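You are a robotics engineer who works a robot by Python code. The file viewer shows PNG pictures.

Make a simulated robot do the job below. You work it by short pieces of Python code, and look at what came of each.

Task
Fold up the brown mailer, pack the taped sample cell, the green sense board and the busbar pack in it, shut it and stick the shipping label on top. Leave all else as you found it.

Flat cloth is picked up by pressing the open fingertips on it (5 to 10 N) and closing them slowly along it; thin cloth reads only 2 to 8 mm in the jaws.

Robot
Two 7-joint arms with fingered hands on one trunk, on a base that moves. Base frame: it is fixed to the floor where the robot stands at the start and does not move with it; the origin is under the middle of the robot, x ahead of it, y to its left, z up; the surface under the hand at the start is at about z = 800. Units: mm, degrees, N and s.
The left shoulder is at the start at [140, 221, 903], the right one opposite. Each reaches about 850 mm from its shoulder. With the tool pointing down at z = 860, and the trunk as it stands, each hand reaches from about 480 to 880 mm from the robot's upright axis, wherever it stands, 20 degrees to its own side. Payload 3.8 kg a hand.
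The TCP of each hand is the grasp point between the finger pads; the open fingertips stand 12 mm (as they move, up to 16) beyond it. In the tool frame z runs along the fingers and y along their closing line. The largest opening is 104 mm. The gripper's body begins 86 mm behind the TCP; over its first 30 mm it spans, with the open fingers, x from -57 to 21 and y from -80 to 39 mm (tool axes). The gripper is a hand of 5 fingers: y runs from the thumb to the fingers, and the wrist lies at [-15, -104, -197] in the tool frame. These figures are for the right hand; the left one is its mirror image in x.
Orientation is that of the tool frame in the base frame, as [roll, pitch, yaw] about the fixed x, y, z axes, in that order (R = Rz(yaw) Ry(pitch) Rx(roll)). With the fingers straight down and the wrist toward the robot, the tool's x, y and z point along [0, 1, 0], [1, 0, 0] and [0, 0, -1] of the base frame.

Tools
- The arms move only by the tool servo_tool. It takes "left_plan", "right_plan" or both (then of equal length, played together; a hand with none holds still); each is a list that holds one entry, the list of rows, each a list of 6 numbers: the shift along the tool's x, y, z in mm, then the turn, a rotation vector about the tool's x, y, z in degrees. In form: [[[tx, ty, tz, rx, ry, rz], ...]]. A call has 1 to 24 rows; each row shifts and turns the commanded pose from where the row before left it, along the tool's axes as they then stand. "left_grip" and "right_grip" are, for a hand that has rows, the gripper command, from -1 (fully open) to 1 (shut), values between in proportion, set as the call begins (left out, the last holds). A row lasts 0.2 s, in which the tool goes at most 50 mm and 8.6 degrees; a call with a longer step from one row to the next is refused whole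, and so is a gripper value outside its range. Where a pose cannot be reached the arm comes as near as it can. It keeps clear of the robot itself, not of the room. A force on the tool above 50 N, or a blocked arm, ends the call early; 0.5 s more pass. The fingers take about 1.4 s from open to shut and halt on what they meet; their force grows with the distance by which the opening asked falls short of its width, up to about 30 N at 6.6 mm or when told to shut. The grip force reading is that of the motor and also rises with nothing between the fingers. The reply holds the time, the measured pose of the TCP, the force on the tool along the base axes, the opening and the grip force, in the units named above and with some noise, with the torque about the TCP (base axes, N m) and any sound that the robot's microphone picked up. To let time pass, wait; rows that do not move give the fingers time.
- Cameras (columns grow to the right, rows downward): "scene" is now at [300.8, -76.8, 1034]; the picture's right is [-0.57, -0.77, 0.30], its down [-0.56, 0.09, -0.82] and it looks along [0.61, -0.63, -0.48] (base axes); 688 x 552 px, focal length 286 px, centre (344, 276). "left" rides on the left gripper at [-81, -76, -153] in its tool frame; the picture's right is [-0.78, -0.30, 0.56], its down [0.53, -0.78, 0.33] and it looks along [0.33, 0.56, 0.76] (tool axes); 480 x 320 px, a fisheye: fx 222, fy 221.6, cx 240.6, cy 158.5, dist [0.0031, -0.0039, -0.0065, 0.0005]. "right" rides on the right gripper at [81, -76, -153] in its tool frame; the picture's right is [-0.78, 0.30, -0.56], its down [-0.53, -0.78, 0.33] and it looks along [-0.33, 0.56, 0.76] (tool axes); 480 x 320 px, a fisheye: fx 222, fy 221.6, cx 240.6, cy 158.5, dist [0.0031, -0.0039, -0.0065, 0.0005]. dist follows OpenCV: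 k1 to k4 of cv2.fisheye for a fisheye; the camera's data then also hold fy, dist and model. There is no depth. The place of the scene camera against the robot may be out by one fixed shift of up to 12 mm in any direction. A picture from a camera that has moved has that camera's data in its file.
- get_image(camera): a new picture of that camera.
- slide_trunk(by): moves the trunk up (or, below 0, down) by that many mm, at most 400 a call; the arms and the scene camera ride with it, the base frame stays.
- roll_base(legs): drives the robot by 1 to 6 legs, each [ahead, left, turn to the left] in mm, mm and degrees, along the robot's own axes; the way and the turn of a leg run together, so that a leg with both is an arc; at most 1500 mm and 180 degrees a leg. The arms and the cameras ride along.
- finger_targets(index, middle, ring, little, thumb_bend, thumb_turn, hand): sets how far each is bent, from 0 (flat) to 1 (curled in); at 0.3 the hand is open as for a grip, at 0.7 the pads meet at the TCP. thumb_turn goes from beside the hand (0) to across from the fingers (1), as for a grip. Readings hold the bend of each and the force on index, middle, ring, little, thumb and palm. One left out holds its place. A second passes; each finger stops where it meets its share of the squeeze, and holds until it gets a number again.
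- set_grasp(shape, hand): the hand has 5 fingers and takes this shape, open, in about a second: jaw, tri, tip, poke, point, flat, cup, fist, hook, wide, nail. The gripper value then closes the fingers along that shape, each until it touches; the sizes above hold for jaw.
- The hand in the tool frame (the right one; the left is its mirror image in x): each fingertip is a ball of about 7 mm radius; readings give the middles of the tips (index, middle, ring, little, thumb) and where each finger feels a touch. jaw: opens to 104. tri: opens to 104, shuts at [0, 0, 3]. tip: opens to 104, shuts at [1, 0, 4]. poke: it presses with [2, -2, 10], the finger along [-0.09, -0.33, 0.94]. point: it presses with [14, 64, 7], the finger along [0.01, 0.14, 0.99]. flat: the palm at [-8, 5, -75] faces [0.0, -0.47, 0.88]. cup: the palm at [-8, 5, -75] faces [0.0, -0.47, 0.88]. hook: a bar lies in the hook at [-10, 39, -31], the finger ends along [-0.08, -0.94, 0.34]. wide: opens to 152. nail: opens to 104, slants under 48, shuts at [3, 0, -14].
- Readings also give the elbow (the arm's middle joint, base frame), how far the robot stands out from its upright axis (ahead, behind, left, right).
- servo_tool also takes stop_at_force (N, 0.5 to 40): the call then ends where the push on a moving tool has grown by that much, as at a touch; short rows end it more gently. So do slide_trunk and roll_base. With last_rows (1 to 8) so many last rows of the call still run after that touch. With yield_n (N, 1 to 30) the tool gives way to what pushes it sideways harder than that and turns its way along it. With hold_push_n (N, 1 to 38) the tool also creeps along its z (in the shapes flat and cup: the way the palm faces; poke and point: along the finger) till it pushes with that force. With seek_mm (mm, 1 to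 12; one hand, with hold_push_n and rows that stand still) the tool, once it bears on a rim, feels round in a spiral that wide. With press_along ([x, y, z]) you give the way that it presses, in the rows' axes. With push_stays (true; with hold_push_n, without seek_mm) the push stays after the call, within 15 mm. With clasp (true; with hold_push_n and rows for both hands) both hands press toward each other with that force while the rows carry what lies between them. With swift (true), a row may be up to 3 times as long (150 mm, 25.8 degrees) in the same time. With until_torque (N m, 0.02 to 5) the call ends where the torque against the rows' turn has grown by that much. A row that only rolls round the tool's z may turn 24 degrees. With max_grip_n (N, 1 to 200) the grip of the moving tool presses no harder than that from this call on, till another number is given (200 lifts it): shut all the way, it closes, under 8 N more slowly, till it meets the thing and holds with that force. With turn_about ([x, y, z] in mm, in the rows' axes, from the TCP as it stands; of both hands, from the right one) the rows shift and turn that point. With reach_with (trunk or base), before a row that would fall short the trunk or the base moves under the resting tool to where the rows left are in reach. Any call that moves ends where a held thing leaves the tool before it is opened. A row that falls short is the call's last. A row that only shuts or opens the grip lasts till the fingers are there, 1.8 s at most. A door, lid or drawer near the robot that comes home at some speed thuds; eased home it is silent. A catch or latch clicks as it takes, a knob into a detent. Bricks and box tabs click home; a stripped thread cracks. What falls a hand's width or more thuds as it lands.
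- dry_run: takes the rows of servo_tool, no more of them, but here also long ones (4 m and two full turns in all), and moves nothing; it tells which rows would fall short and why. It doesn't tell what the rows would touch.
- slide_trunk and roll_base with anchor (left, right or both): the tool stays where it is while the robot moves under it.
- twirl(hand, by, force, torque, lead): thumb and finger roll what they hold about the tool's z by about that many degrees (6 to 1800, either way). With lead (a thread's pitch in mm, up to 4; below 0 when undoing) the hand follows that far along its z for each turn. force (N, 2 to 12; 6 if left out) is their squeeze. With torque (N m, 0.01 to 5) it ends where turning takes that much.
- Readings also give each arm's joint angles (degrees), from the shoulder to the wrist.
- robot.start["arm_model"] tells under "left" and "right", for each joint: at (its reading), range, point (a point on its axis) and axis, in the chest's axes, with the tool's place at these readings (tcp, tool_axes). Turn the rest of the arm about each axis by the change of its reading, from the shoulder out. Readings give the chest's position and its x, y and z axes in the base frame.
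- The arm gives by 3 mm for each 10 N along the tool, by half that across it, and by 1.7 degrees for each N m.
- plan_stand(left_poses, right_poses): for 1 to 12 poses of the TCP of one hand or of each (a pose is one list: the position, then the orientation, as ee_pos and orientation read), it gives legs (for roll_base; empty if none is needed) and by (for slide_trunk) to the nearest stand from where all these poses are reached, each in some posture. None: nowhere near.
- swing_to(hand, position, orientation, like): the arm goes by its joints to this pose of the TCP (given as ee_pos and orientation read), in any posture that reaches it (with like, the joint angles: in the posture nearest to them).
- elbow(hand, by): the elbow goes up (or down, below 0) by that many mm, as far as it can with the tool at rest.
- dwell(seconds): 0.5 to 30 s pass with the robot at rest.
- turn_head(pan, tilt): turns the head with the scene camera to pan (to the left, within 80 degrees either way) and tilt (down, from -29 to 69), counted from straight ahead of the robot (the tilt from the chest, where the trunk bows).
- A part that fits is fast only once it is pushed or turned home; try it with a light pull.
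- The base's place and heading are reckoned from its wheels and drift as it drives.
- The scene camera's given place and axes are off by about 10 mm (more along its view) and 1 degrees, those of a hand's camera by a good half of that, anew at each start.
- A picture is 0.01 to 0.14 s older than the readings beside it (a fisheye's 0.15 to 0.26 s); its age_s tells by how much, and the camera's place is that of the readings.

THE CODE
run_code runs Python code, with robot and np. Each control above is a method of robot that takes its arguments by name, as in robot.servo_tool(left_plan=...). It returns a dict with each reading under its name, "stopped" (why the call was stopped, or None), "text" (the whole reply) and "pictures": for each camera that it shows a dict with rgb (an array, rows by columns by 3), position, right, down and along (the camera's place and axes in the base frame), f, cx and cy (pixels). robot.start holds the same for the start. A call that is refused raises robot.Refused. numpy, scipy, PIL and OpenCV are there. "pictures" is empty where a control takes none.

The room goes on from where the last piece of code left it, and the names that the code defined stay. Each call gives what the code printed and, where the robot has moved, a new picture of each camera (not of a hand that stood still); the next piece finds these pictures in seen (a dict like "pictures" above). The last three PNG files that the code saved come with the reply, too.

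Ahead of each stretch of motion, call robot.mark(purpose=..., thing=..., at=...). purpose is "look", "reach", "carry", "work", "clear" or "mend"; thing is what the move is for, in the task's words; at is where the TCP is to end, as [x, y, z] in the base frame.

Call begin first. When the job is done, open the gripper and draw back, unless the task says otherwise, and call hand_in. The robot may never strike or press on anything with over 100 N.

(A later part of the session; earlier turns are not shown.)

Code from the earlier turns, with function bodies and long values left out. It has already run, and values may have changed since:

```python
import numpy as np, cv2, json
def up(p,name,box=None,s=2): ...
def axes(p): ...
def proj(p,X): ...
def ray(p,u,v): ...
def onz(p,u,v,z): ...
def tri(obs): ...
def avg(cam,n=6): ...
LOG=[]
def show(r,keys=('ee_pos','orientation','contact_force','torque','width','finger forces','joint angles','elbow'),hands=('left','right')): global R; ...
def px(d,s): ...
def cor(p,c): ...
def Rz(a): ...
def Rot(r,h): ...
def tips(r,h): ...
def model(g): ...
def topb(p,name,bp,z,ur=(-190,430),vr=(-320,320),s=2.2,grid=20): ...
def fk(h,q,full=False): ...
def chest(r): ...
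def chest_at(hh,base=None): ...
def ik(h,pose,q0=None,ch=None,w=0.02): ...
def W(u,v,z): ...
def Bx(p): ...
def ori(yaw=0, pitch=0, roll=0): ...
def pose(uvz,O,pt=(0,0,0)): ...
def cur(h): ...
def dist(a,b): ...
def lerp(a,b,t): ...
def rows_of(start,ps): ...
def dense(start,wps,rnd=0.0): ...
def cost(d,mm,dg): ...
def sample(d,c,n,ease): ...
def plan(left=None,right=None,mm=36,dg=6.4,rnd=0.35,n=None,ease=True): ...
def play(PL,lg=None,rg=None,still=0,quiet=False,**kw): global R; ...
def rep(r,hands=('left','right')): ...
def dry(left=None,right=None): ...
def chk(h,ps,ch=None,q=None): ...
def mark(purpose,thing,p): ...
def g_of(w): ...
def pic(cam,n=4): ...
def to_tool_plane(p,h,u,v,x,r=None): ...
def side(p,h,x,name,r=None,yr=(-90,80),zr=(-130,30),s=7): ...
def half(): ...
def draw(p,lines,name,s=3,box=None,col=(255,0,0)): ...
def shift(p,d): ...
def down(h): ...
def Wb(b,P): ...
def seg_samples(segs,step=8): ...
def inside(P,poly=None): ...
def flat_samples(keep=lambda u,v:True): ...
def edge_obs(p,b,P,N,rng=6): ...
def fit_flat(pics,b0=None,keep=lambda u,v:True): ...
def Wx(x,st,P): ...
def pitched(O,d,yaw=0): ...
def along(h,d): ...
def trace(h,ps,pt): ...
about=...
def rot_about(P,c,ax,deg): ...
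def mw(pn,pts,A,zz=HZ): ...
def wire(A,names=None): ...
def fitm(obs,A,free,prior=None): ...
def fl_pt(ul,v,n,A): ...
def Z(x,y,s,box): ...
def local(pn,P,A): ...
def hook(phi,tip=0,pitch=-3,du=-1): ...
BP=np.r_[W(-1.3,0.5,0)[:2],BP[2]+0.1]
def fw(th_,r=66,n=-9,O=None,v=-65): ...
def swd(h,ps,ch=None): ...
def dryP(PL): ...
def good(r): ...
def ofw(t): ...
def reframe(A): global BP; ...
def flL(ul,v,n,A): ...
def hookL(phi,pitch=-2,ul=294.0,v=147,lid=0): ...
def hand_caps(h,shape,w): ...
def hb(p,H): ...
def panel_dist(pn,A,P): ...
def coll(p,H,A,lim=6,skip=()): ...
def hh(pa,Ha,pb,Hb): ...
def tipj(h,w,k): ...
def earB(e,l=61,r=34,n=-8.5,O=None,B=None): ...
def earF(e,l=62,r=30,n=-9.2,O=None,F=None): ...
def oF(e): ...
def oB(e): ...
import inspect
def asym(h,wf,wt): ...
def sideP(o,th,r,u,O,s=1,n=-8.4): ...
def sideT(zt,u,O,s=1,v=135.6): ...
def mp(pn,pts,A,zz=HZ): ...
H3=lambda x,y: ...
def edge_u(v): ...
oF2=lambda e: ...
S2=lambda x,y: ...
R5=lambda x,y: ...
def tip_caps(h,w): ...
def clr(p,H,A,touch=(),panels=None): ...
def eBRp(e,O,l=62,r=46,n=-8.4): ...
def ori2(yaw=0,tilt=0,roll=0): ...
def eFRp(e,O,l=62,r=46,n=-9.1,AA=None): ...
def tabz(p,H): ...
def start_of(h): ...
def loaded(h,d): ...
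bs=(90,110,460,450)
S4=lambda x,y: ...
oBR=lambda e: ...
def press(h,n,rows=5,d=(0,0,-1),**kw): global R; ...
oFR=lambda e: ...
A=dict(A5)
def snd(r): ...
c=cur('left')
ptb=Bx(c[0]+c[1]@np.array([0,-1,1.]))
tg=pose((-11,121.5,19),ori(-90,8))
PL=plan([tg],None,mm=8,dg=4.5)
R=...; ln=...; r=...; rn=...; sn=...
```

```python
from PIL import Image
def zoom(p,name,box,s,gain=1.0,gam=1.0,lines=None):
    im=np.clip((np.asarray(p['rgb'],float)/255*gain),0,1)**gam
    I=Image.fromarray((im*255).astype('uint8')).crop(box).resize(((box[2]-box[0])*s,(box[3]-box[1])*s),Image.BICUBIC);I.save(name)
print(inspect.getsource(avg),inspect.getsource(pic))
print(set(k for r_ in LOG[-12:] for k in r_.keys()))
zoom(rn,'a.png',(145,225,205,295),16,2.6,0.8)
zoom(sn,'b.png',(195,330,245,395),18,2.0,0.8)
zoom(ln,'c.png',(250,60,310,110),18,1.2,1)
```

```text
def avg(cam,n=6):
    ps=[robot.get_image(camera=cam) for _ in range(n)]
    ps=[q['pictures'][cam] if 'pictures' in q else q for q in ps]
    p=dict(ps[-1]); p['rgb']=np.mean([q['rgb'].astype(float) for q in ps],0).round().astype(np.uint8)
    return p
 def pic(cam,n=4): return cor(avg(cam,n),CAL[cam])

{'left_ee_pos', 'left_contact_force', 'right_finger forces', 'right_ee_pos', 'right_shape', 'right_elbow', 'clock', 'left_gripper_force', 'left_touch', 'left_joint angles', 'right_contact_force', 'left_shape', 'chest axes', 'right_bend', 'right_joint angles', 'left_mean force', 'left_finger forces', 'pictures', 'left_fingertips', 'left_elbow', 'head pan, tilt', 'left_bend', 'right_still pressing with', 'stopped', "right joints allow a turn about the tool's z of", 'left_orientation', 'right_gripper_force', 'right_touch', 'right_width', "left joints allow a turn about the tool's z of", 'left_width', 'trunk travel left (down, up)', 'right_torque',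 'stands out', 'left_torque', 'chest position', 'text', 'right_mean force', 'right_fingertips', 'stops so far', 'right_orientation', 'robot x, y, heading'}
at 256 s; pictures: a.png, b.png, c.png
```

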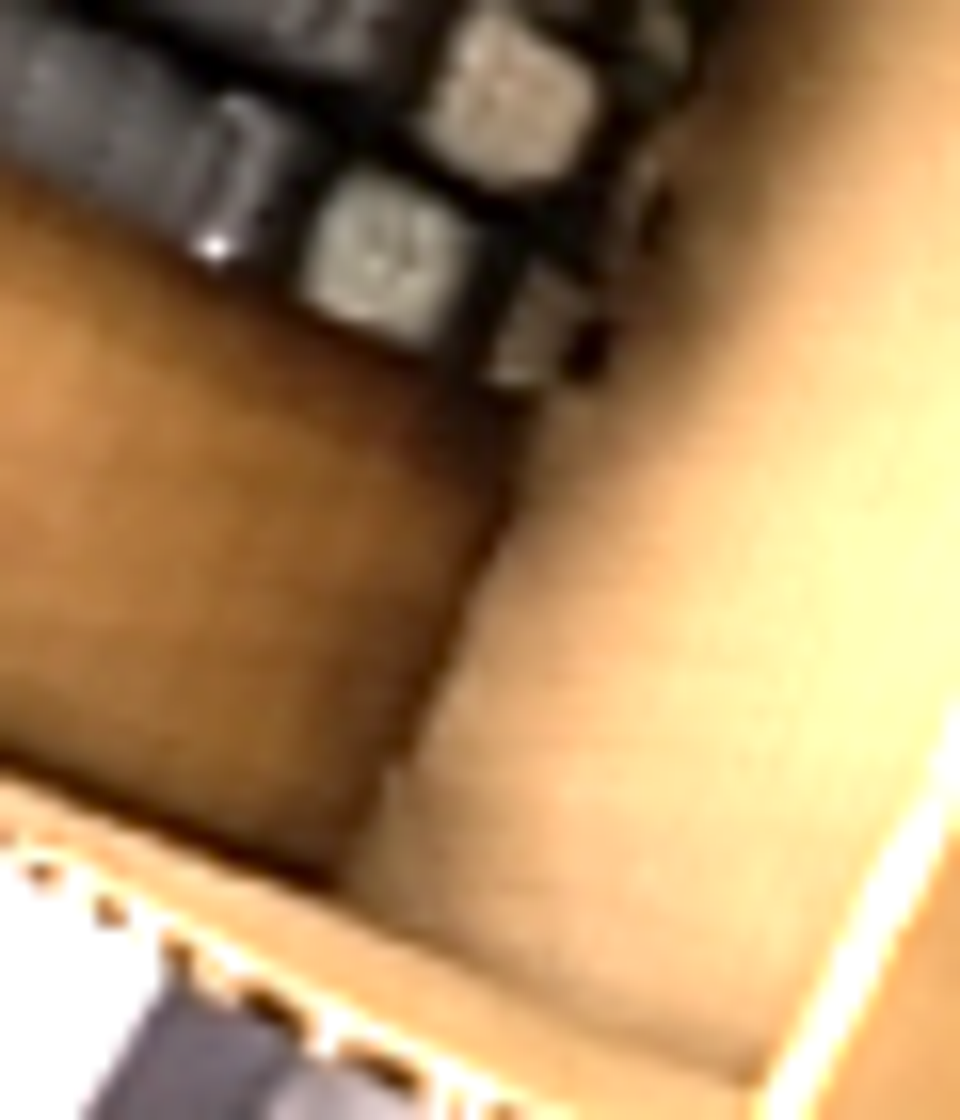

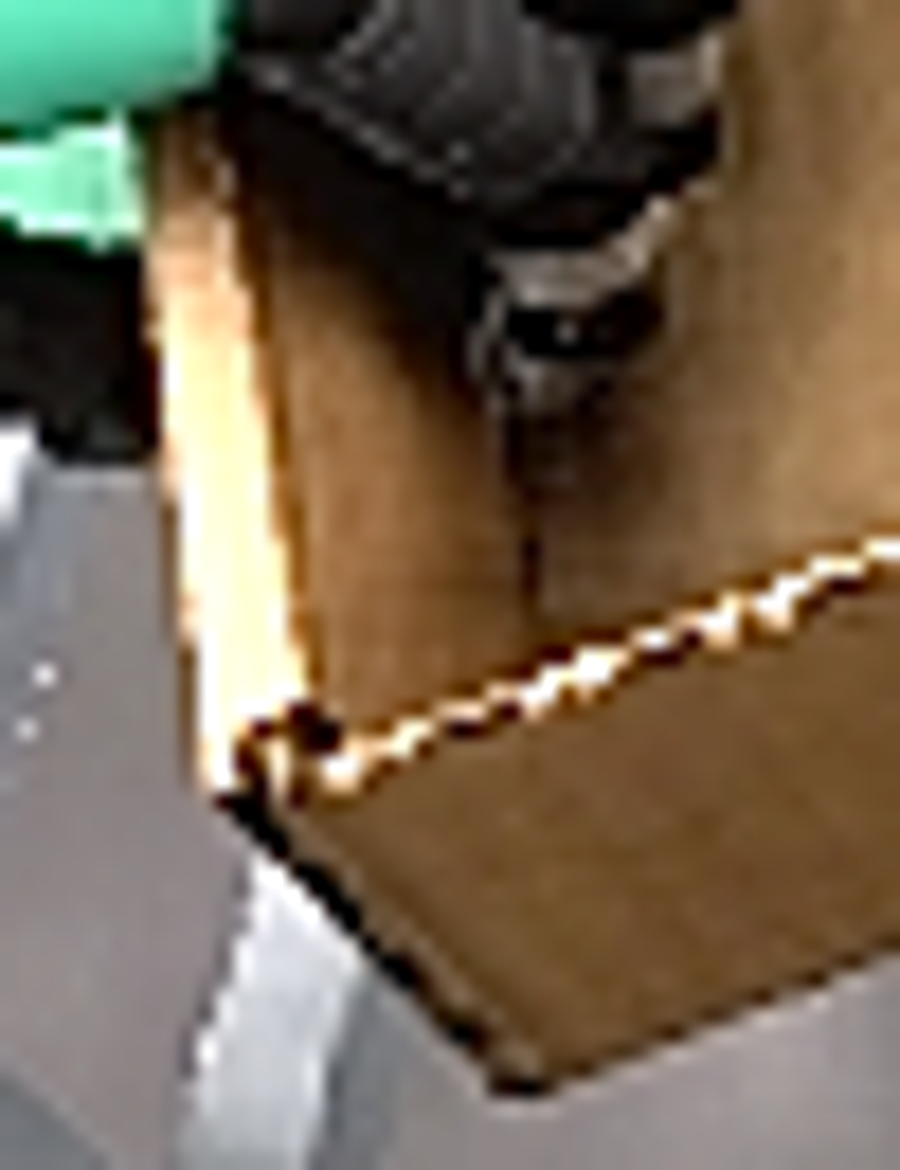

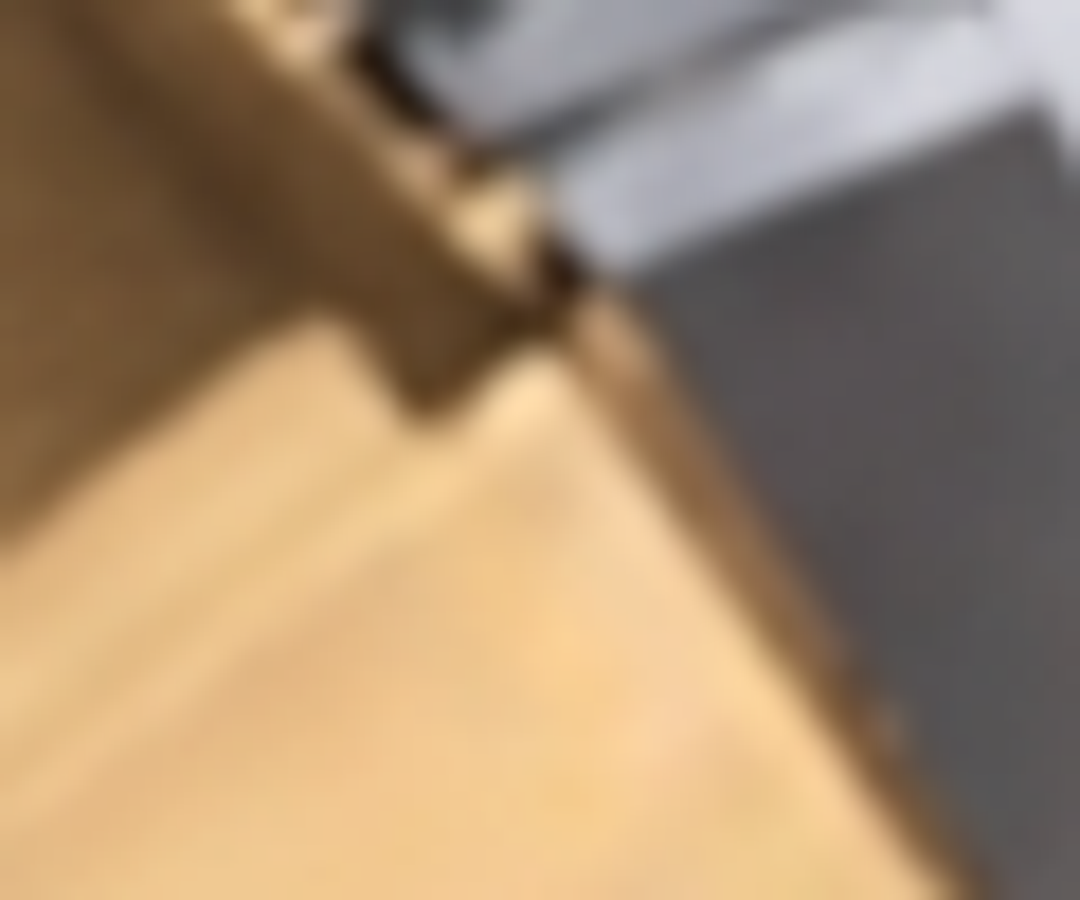

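```python
S2=lambda x,y:np.array(Z(x,y,8,(170,270,290,400)))
obs=[(sn,'base',(-81.5,126.5),S2(430,966)),(sn,'oL',(-82,206),S2(299,832)),(sn,'oL',(82,206),S2(222,186)),(ln,'oL',(-82,206),np.array(Z(603,118,6,(180,60,350,240)))),(ln,'base',(-81.5,126.5),np.array(Z(890,562,6,(180,60,350,240))))]
A6=fitm(obs,dict(A,aL=88,iL=92),['du','dv','yaw','oL'],prior={'yaw':0.5,'oL':1})
A=A6;reframe(A);print(Bx(cur('left')[0]).round(1),edge_u(123))
HJ9=hand_caps('left','jaw',9)
for u,pt,ro in[(-40,5,-12),(-45,5,-12),(-45,3,-14),(-40,5,-10)]:
    for z in(24,18):
        p=pose((u,123,z),ori(-90,pt,ro));print(u,pt,ro,z,coll(p,HJ9,A,lim=7,skip=('eFL','eBL','iL','oL')))
```

```text
{'du': -7.7, 'dv': -6.3, 'yaw': 0.4, 'oL': 89.7} res [1.1, 1.1, 0.4, 0.4, 2.2, 0.6, -0.3, 0.8, 0.5, 0.3]
[ -0.5 127.9  11.6] 13.362848374204631
-40 5 -12 24 aL-palm:5
-40 5 -12 18 base-indexT:7 base-middleT:3 base-ringT:4 base-thumbT:7 aL-index:7 aL-middle:6 aL-palm:-1 aL-ring:5
-45 5 -12 24 aL-palm:5
-45 5 -12 18 base-indexT:7 base-middleT:3 base-ringT:4 base-thumbT:7 aL-index:7 aL-middle:6 aL-palm:-1 aL-ring:5
-45 3 -14 24 aL-palm:4
-45 3 -14 18 base-indexT:7 base-middleT:2 base-ringT:2 base-thumbT:7 aL-palm:-2
-40 5 -10 24 aL-palm:7
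-40 5 -10 18 base-indexT:7 base-middleT:3 base-ringT:5 base-thumbT:6 aL-index:7 aL-middle:6 aL-palm:1 aL-ring:6
at 256 s; pictures: none, as the robot has not moved
```

```python
draw(sn,wire(A),'a.png',s=4,box=bs)
draw(rn,wire(A),'b.png',s=3)
draw(ln,wire(A),'c.png',s=3)
```

```text
at 256 s; pictures: a.png, b.png, c.png
```

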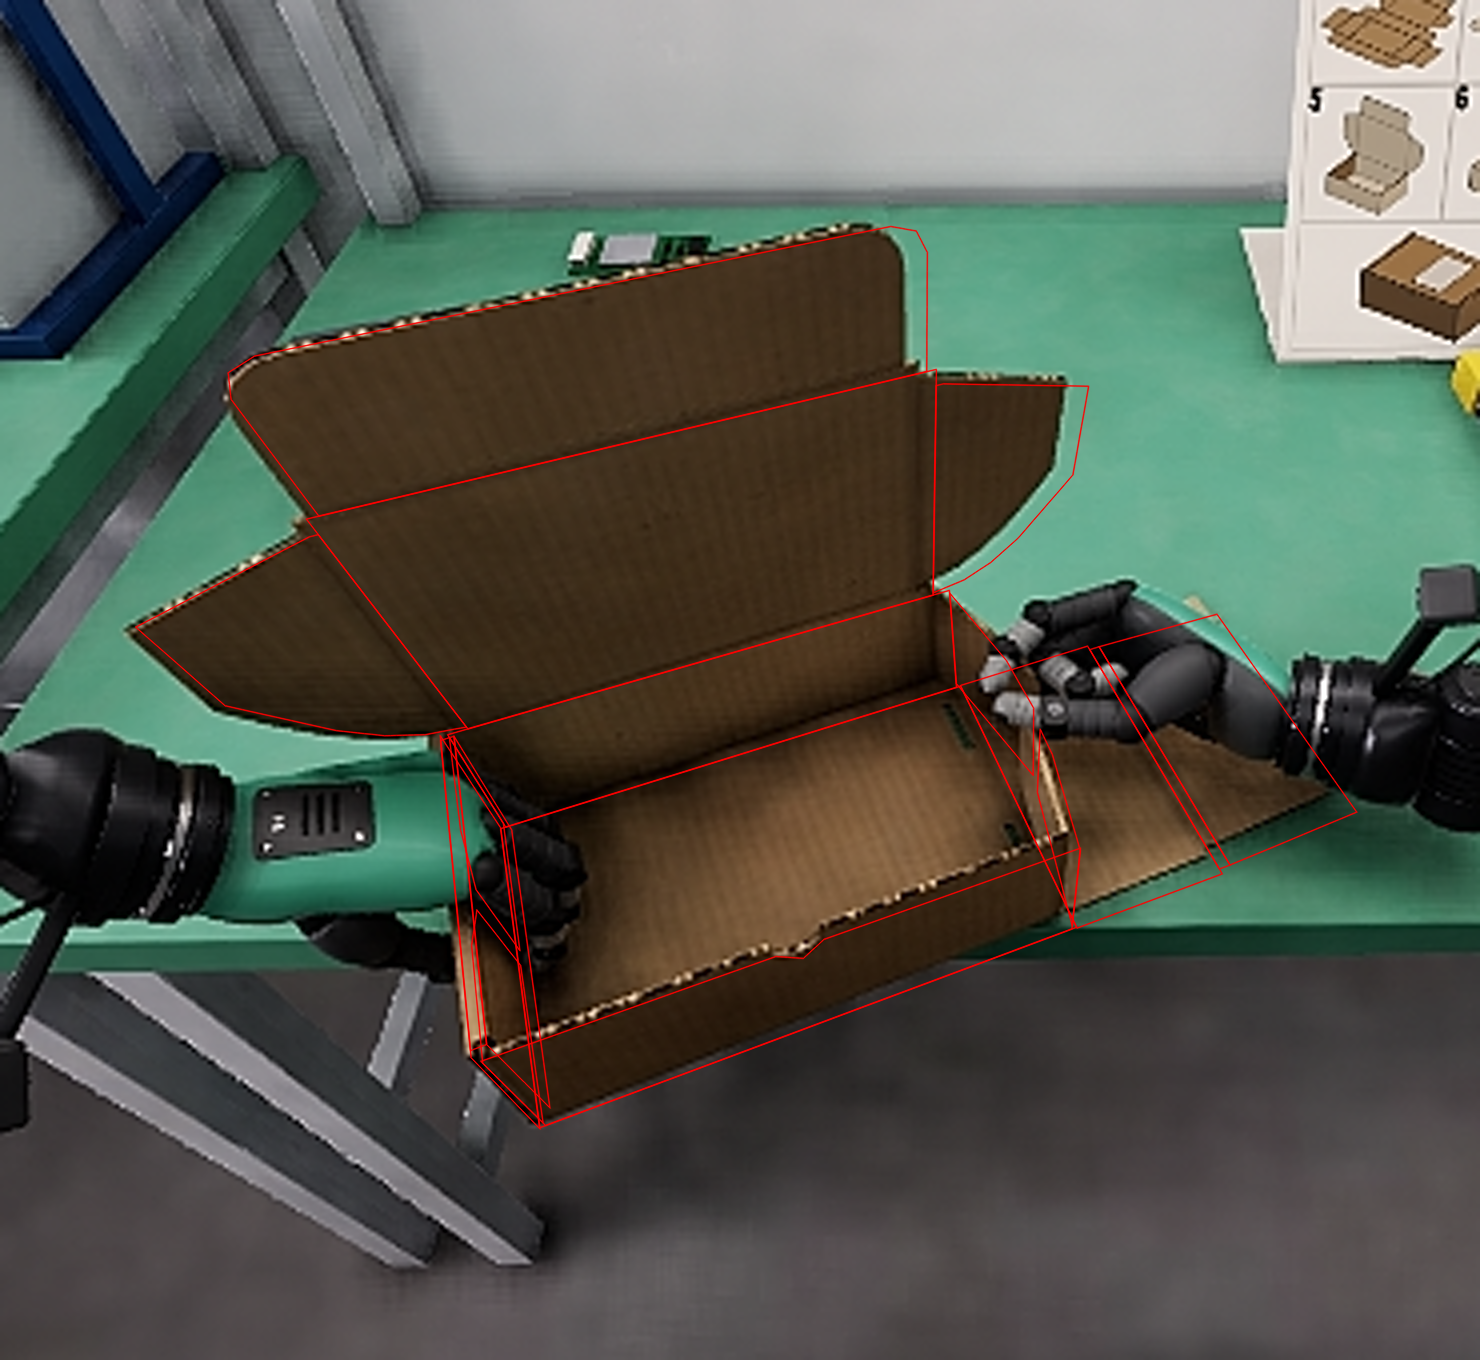

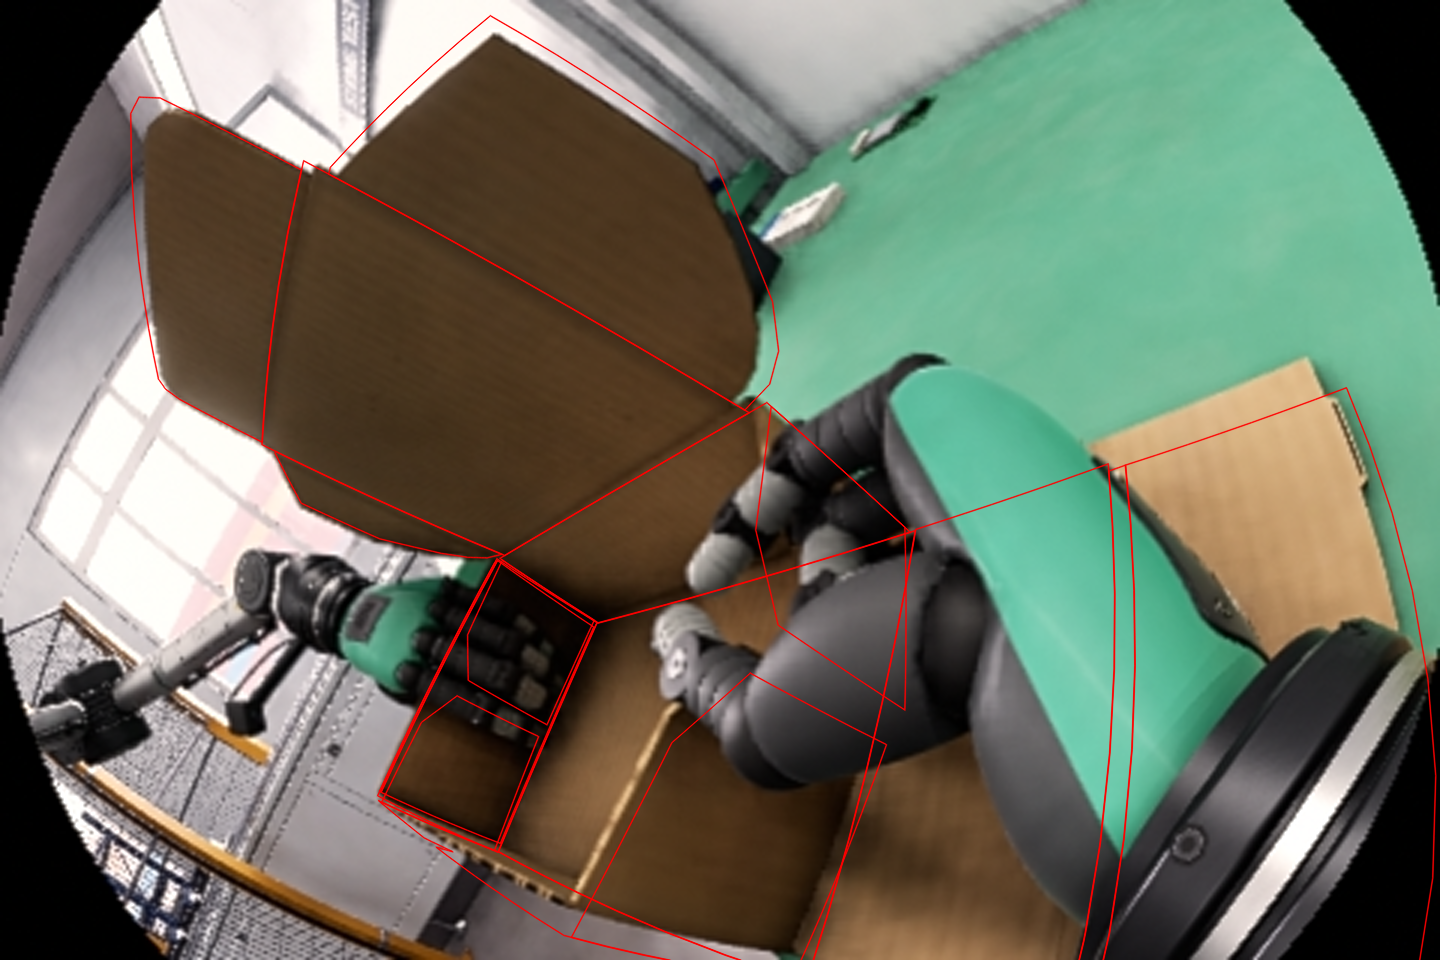

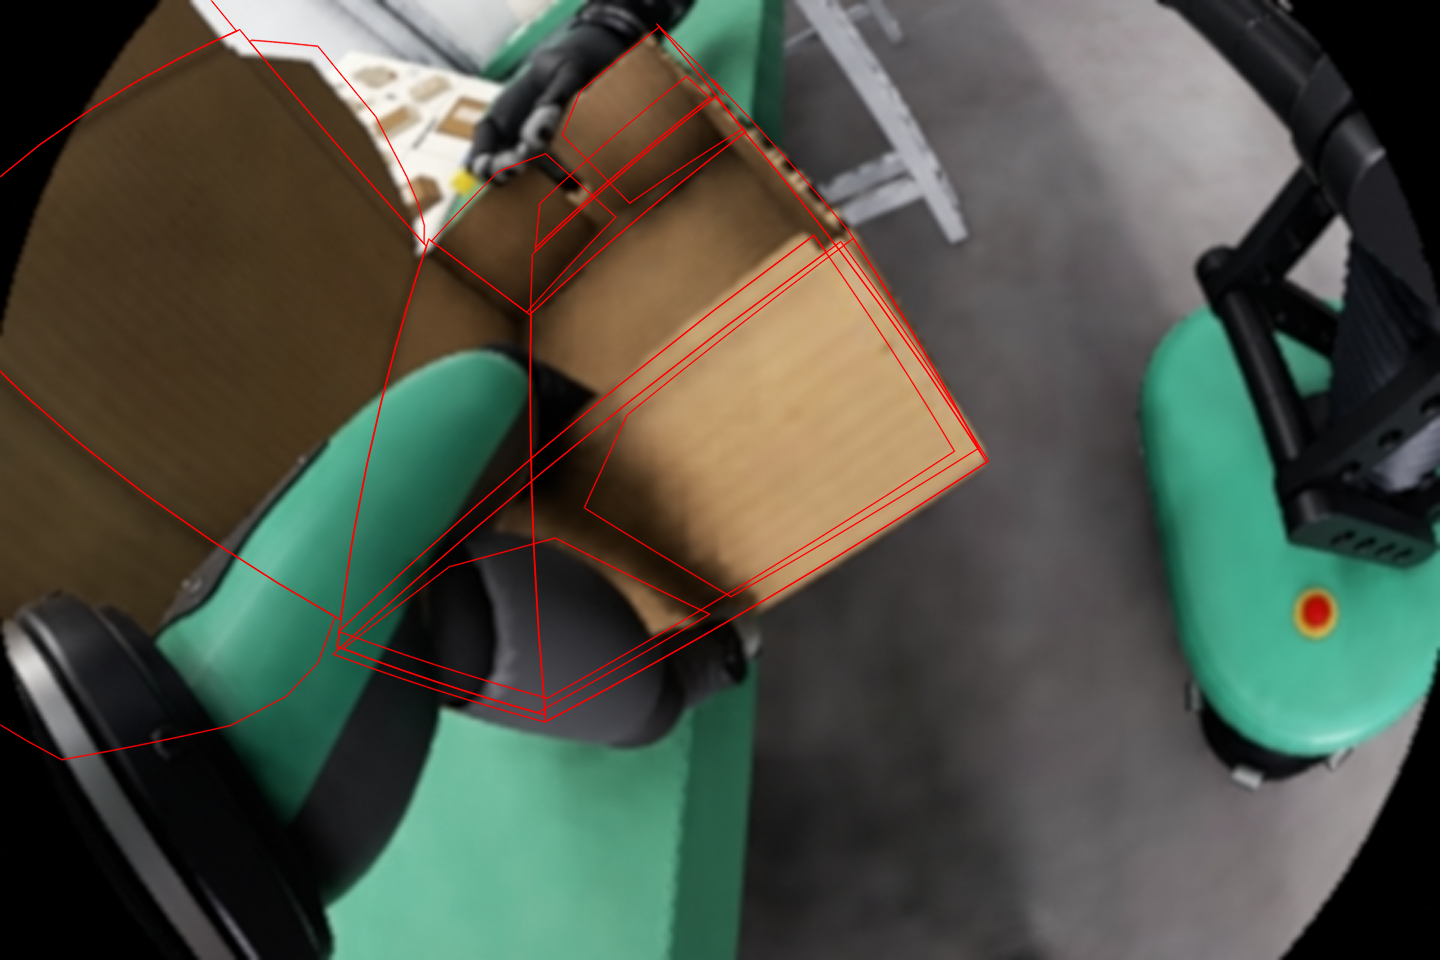

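```python
S4=lambda x,y:np.array(Z(x,y,4,bs))
obs=[(sn,'base',(-83,127.5),S2(430,966)),(sn,'oL',(-83,206),S2(303,830)),(sn,'flL',(290,185),S4(126,630)),(sn,'flR',(290,-185),S4(1065,378)),(sn,'lid',(322,-115),S4(917,364)),(sn,'F',(-160,-124),S4(1066,834)),(sn,'iR',(76,-288.5),S4(1198,598)),(sn,'base',(60,-120),S4(948,705)),(sn,'base',(27,-120),S4(970,748)),
(rn,'iR',(76,-288.5),H3(1308,357)),(rn,'F',(-160,-124),H3(574,903)),(rn,'flR',(290,-185),H3(494,34)),(ln,'F',(-160,-124),H3(650,37)),(ln,'oL',(-83,206),np.array(Z(603,118,6,(180,60,350,240))))]
A=fitm(obs,A,['du','dv','yaw','lid','F'],prior={'F':2});reframe(A);print(BP,Bx(cur('left')[0]).round(1),edge_u(123),tips(R,'left').round(1))
```

```text
{'du': 5.6, 'dv': 3.8, 'yaw': 2.1, 'lid': 13.5, 'F': 86.6} res [0.1, 1.8, -0.7, 0.8, -2.1, 2.8, 0.6, 0.2, 0.2, 0.5, 1.1, -0.2, -1.0, 0.2, -0.5, 0.5, -0.3, 0.6, 1.1, 0.2, 0.1, -0.0, 3.2, -2.9, -2.1, -0.9, 0.1, 1.6]
[ 248.1  -365.9    15.36] [ -1.7 124.2  11.6] 13.840578561569245 [[ 210.9 -262.   810.5]
 [ 228.3 -259.3  811. ]
 [ 243.9 -254.4  813.5]
 [ 258.  -250.5  825.2]
 [ 211.6 -238.3  808.3]]
at 256 s; pictures: none, as the robot has not moved
```

```python
print(coll(cur('left'),HJ9,A,lim=7,skip=('eFL','eBL','iL','oL')))
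c=cur('left');print(Bx(c[0]+c[1]@np.array([48.3,15.1,-66.9])).round(1))
for u,pt,ro in[(-42,8,-14),(-46,8,-18),(-46,6,-18),(-50,7,-20)]:
    O=ori(-90,pt,ro)
    p=pose((u,123.5,20),O);k=Bx(p[0]+O@np.array([48.3,15.1,-66.9]));dz=83.5-k[2]
    p=shift(p,(0,0,dz));T=[Bx(p[0]+O@np.array(t)).round(1) for t in[(-6.2,14,3.3),(11.4,15.5,2.9),(27.7,14.7,0.2),(42.3,15.9,-11.5),(0,-8.9,2)]]
    print(u,pt,ro,'TCP',Bx(p[0]).round(1),'knuckle',k.round(1),[t.tolist() for t in T],coll(p,HJ9,A,lim=10,skip=('eFL','eBL','iL','oL','aL','base')))
```

```text
base-indexT:-0 base-middleT:-1 base-ringT:4 base-thumbT:2 aL-index:-0 aL-little:5 aL-middle:0 aL-palm:1 aL-ring:1 table-middleT:1
[ 46.7 117.5  79.8]
-42 8 -14 TCP [-42.  123.5  28.9] knuckle [ 21.4 117.9  74.6] [[-48.3, 109.2, 29.1], [-31.1, 107.7, 25.4], [-14.7, 108.9, 24.0], [2.3, 109.4, 31.8], [-42.8, 132.0, 25.7]] 
-46 8 -18 TCP [-46.  123.5  33.4] knuckle [ 21.1 117.9  70.1] [[-52.3, 109.2, 34.1], [-35.4, 107.7, 29.2], [-19.1, 108.9, 26.6], [-1.6, 109.4, 33.3], [-47.0, 132.0, 30.4]] 
-46 6 -18 TCP [-46.  123.5  33.6] knuckle [ 21.  115.5  69.9] [[-52.5, 109.2, 33.8], [-35.5, 107.8, 28.9], [-19.2, 108.9, 26.4], [-1.7, 108.9, 33.0], [-46.9, 132.1, 30.9]] 
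-50 7 -20 TCP [-50.  123.5  35.9] knuckle [ 18.7 116.7  67.6] [[-56.4, 109.2, 36.5], [-39.6, 107.8, 31.1], [-23.4, 108.9, 27.9], [-5.7, 109.1, 34.0], [-51.0, 132.1, 33.0]]
at 256 s; pictures: none, as the robot has not moved
```

```python
loaded('left',(0,-0.5,-7))
tg=pose((-35,123.5,27),ori(-90,5,-12))
print(coll(shift(tg,(0,0,-8)),HJ9,A,lim=10,skip=('eFL','eBL','iL','oL','aL','base')))
PL=plan([shift(start_of('left'),(0,0,14)),tg],None,mm=10,dg=4.5)
if dryP(PL):
    mark('work','brown mailer: press the top of the left wall down',shift(tg,(0,0,-6)))
    r=play(PL);snd(r)
    if not r['stopped']:
        r=robot.servo_tool(left_plan=[[[0]*6]*8],hold_push_n=24,press_along=down('left'));R=r;LOG.append(r);rep(r,['left','right']);snd(r);print(r['left_fingertips'])
    sn=pic('scene');rn=pic('right');ln=pic('left')
    draw(sn,wire(A),'a.png',s=4,box=bs)
    zoom(rn,'b.png',(115,185,215,295),10,2.2,0.8)
    up(ln,'c.png',(0,0,480,320),3)
```

```text
5 rows; every row is in reach
left shoulder-wrist 379 387; 
left err [5.4 0.9]; 
t 257.5 stopped: None
left uvz [-33.7 126.   22.4] F [ 2.8 -2.   0.6] T [0.03, -0.15, 0.09] w 12.5 ff [3.6, 0.1, 0.0, 0.1, 1.5, 1.6] q [0, 76, -23, 116, -75, 47, 130] elb [-168.  490.  319.]
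   index [-39.6 110.1  20.8] mid [-22.9 110.4  18.5] thumb [-35.1 131.4  19.2]
  * left_touch [[-6.0, 11.2, 3.4], None, None, None, [1.4, 0.9, 1.0]]
  * right_still pressing with 16
  * right_touch [[-2.0, 28.8, -14.6], [-12.1, 13.7, -26.6], None, None, [-2.0, -18.8, -5.7]]
  * left joints allow a turn about the tool's z of [320.0, -20.0]
  * stops so far 1, the hardest at 56 N
SOUND: []

t 259.3 stopped: None
left uvz [-33.4 122.9  14.6] F [-0.8  1.1 22.8] T [-0.09, -0.45, -0.06] w 13.0 ff [1.7, 8.0, 10.1, 0.0, 5.4, 1.8] q [0, 75, -24, 115, -76, 46, 128] elb [-170.  488.  314.]
   index [-40.  108.6  13.3] mid [-23.2 108.7  11.4] thumb [-33.3 129.3  12.1]
right uvz [  -2.4 -126.4   70.7] F [ 2.5  0.5 15.2] T [-0.16, -0.32, 0.07] w 70.6 ff [10.5, 3.0, 0.0, 0.0, 4.3, 0.0] q [29, 29, -46, 74, 139, -47, -20] elb [-426. -326.  169.]
   index [   9.4 -127.3   73.9] mid [  -6.3 -184.7   65.4] thumb [ -13.4 -126.9   75.7]
  * left_mean force [0.07, 0.17, 15.23]
  * left_touch [[-6.0, 8.7, 3.1], [14.9, 10.5, 8.8], [31.5, 11.0, 5.3], None, [0.1, -0.5, 2.4]]
  * right_mean force [1.78, 1.19, 15.56]
  * right_still pressing with 16
  * right_touch [[-2.2, 29.0, -14.9], [-12.5, 14.3, -26.9], None, None, [-2.1, -18.0, -4.0]]
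  * left joints allow a turn about the tool's z of [320.0, -20.0]
  * heard click, click
  * stops so far 1, the hardest at 56 N
SOUND: ['heard: click, click']
[[-6.1, 14.1, 3.7], [10.8, 14.0, 2.4], [26.8, 12.4, -1.5], [42.3, 15.9, -11.5], [0.6, -6.5, 1.9]]
at 259 s; pictures: scene, left, a.png, b.png, c.png
```

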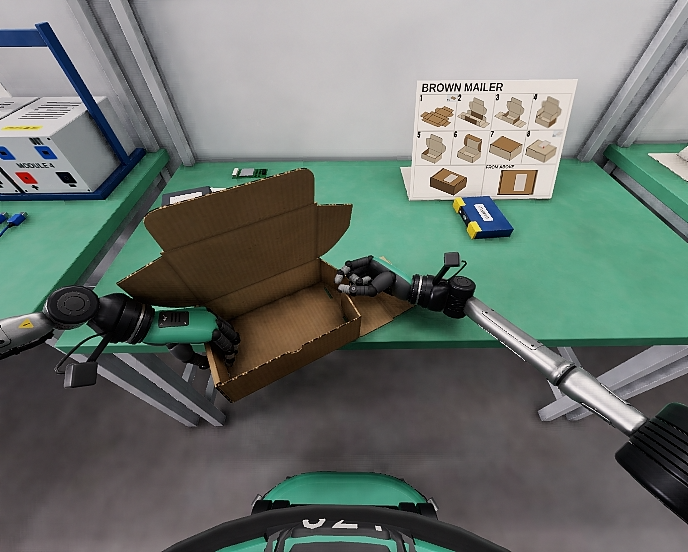

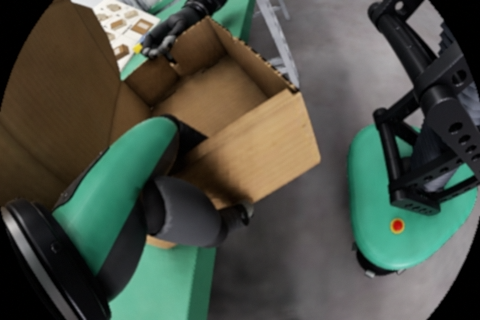

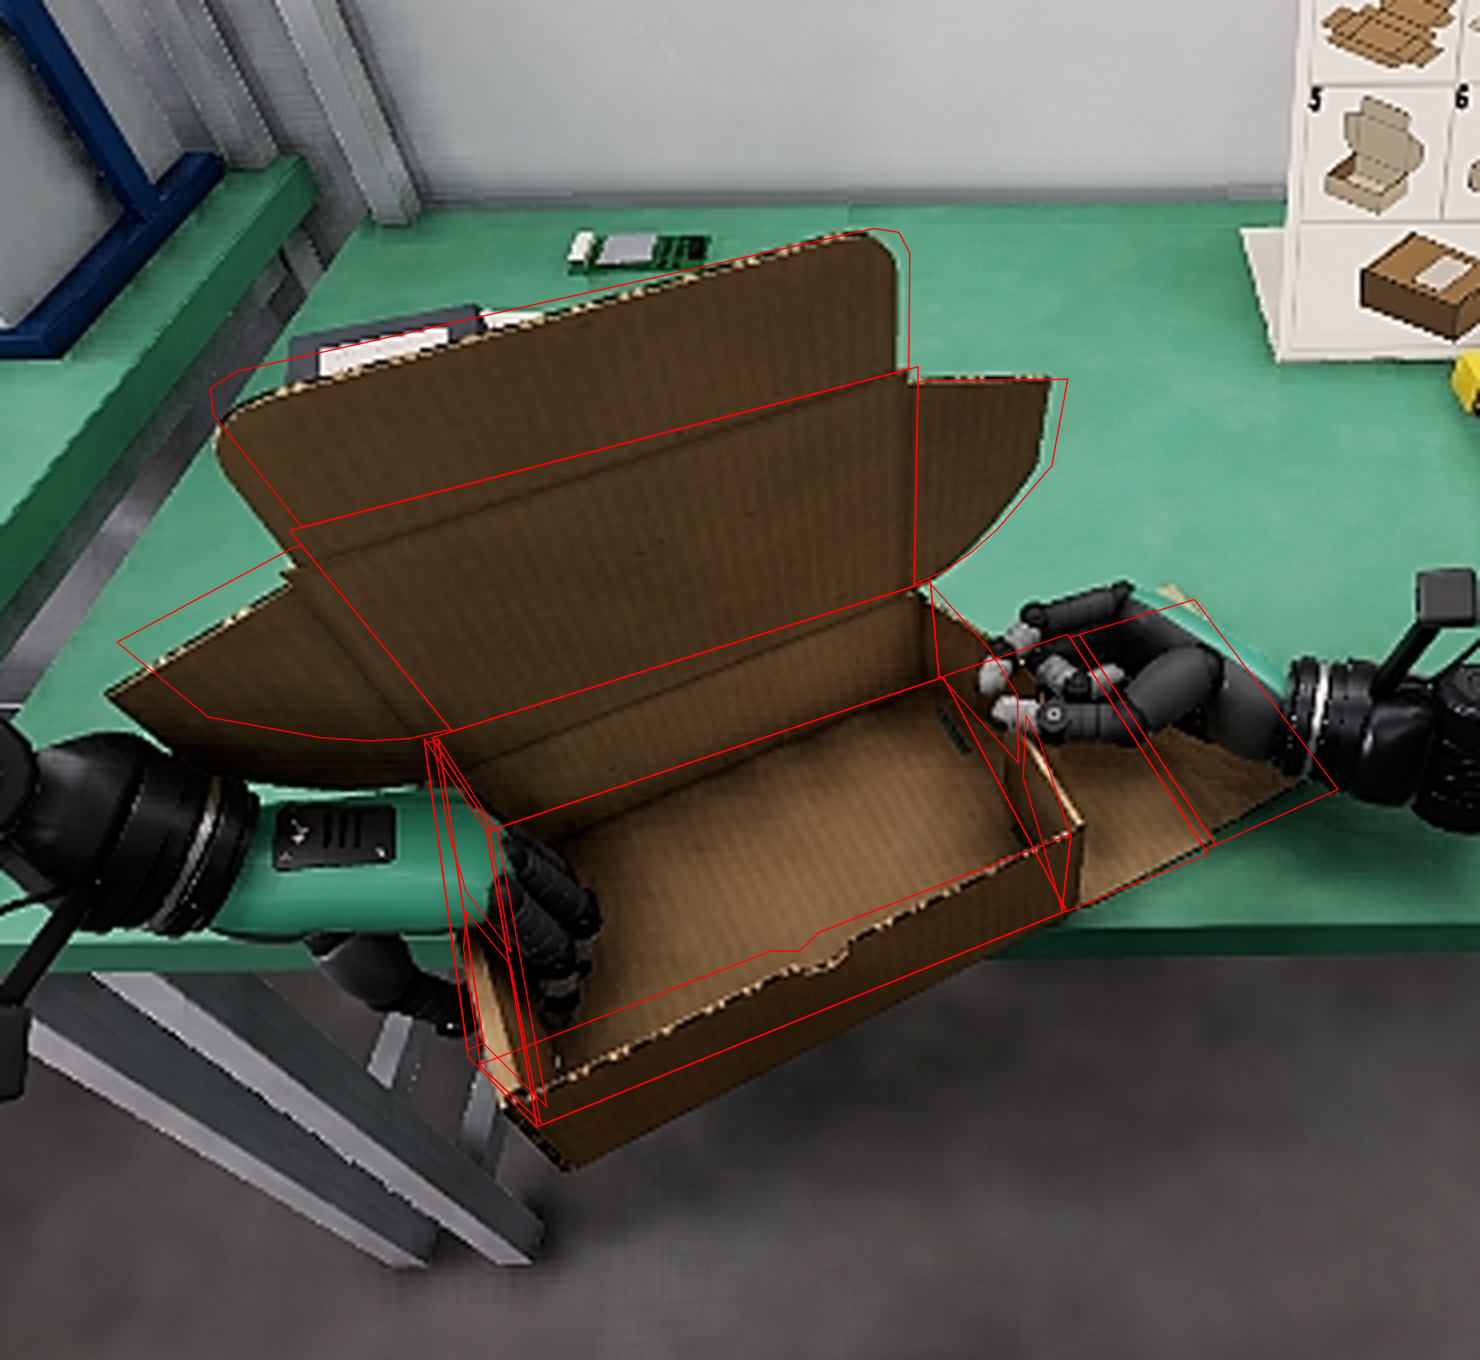

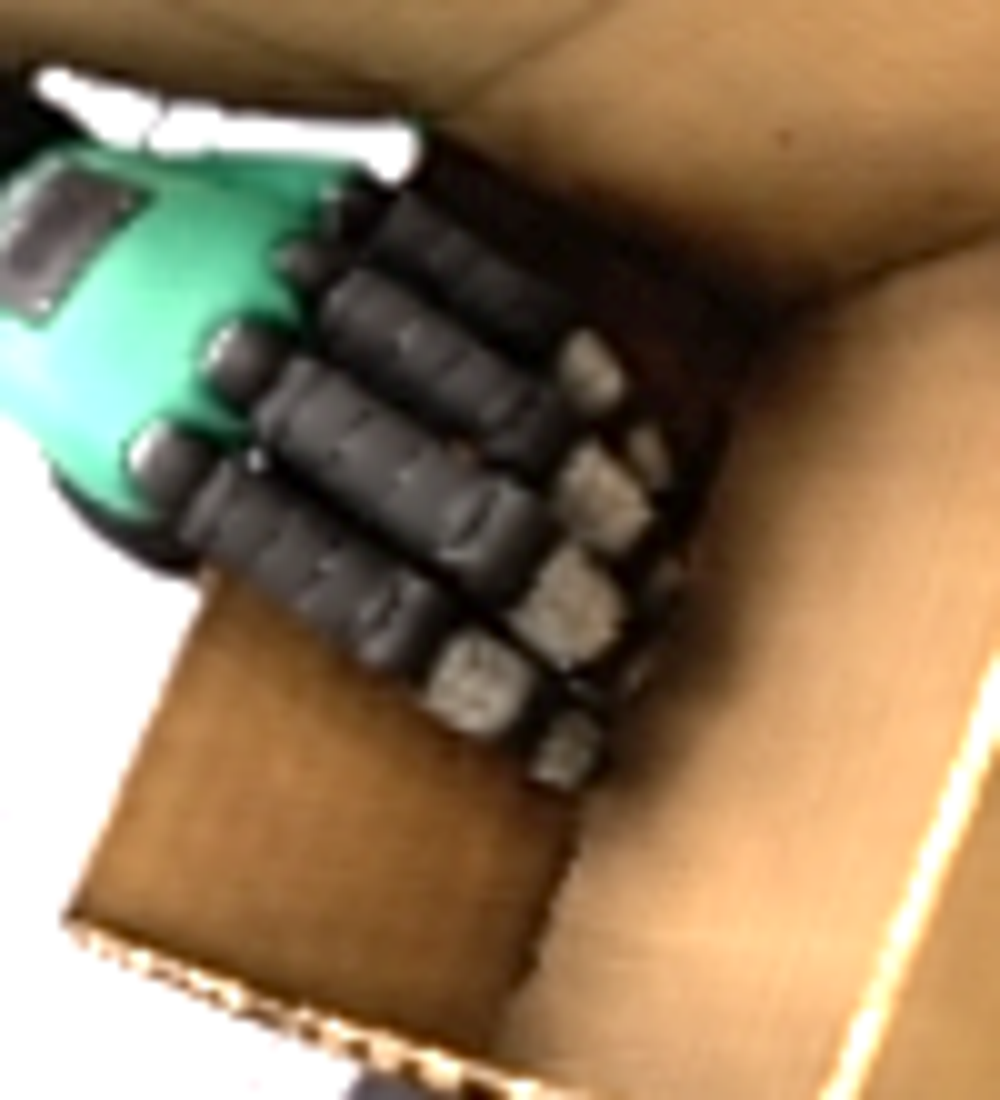

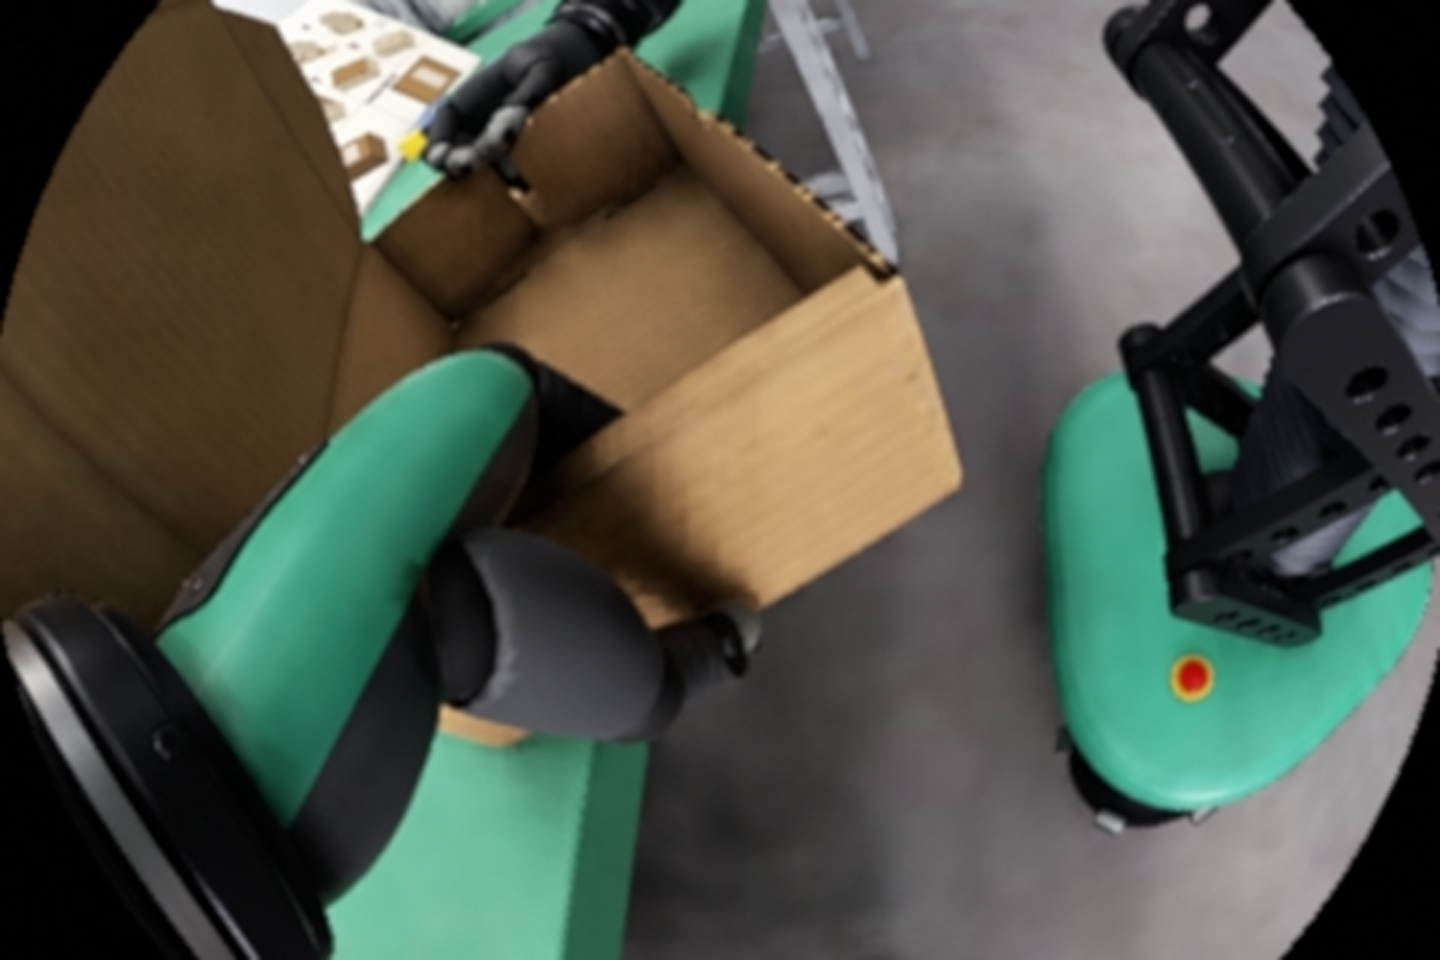

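```python
import inspect
ps=pic('scene'); pl=pic('left'); pr=pic('right')
print(BP, A)
from PIL import Image
Image.fromarray(ps['rgb']).resize((1376,1104),Image.LANCZOS).save('s.png')
Image.fromarray(pl['rgb']).resize((1440,960),Image.LANCZOS).save('l.png')
Image.fromarray(pr['rgb']).resize((1440,960),Image.LANCZOS).save('r.png')
```

```text
[ 248.1  -365.9    15.36] {'B': 89.5, 'lid': np.float64(13.49223897825045), 'F': np.float64(86.59387393151853), 'yaw': 0, 'du': 0, 'dv': 0, 'flL': 1, 'eBL': 90, 'eFL': 90, 'tip': 0, 'oL': np.float64(89.66453211189298), 'oR': 0, 'eFR': 80, 'aL': 88, 'aR': 0, 'iL': 92, 'eBR': 78}
at 259 s; pictures: s.png, l.png, r.png
```

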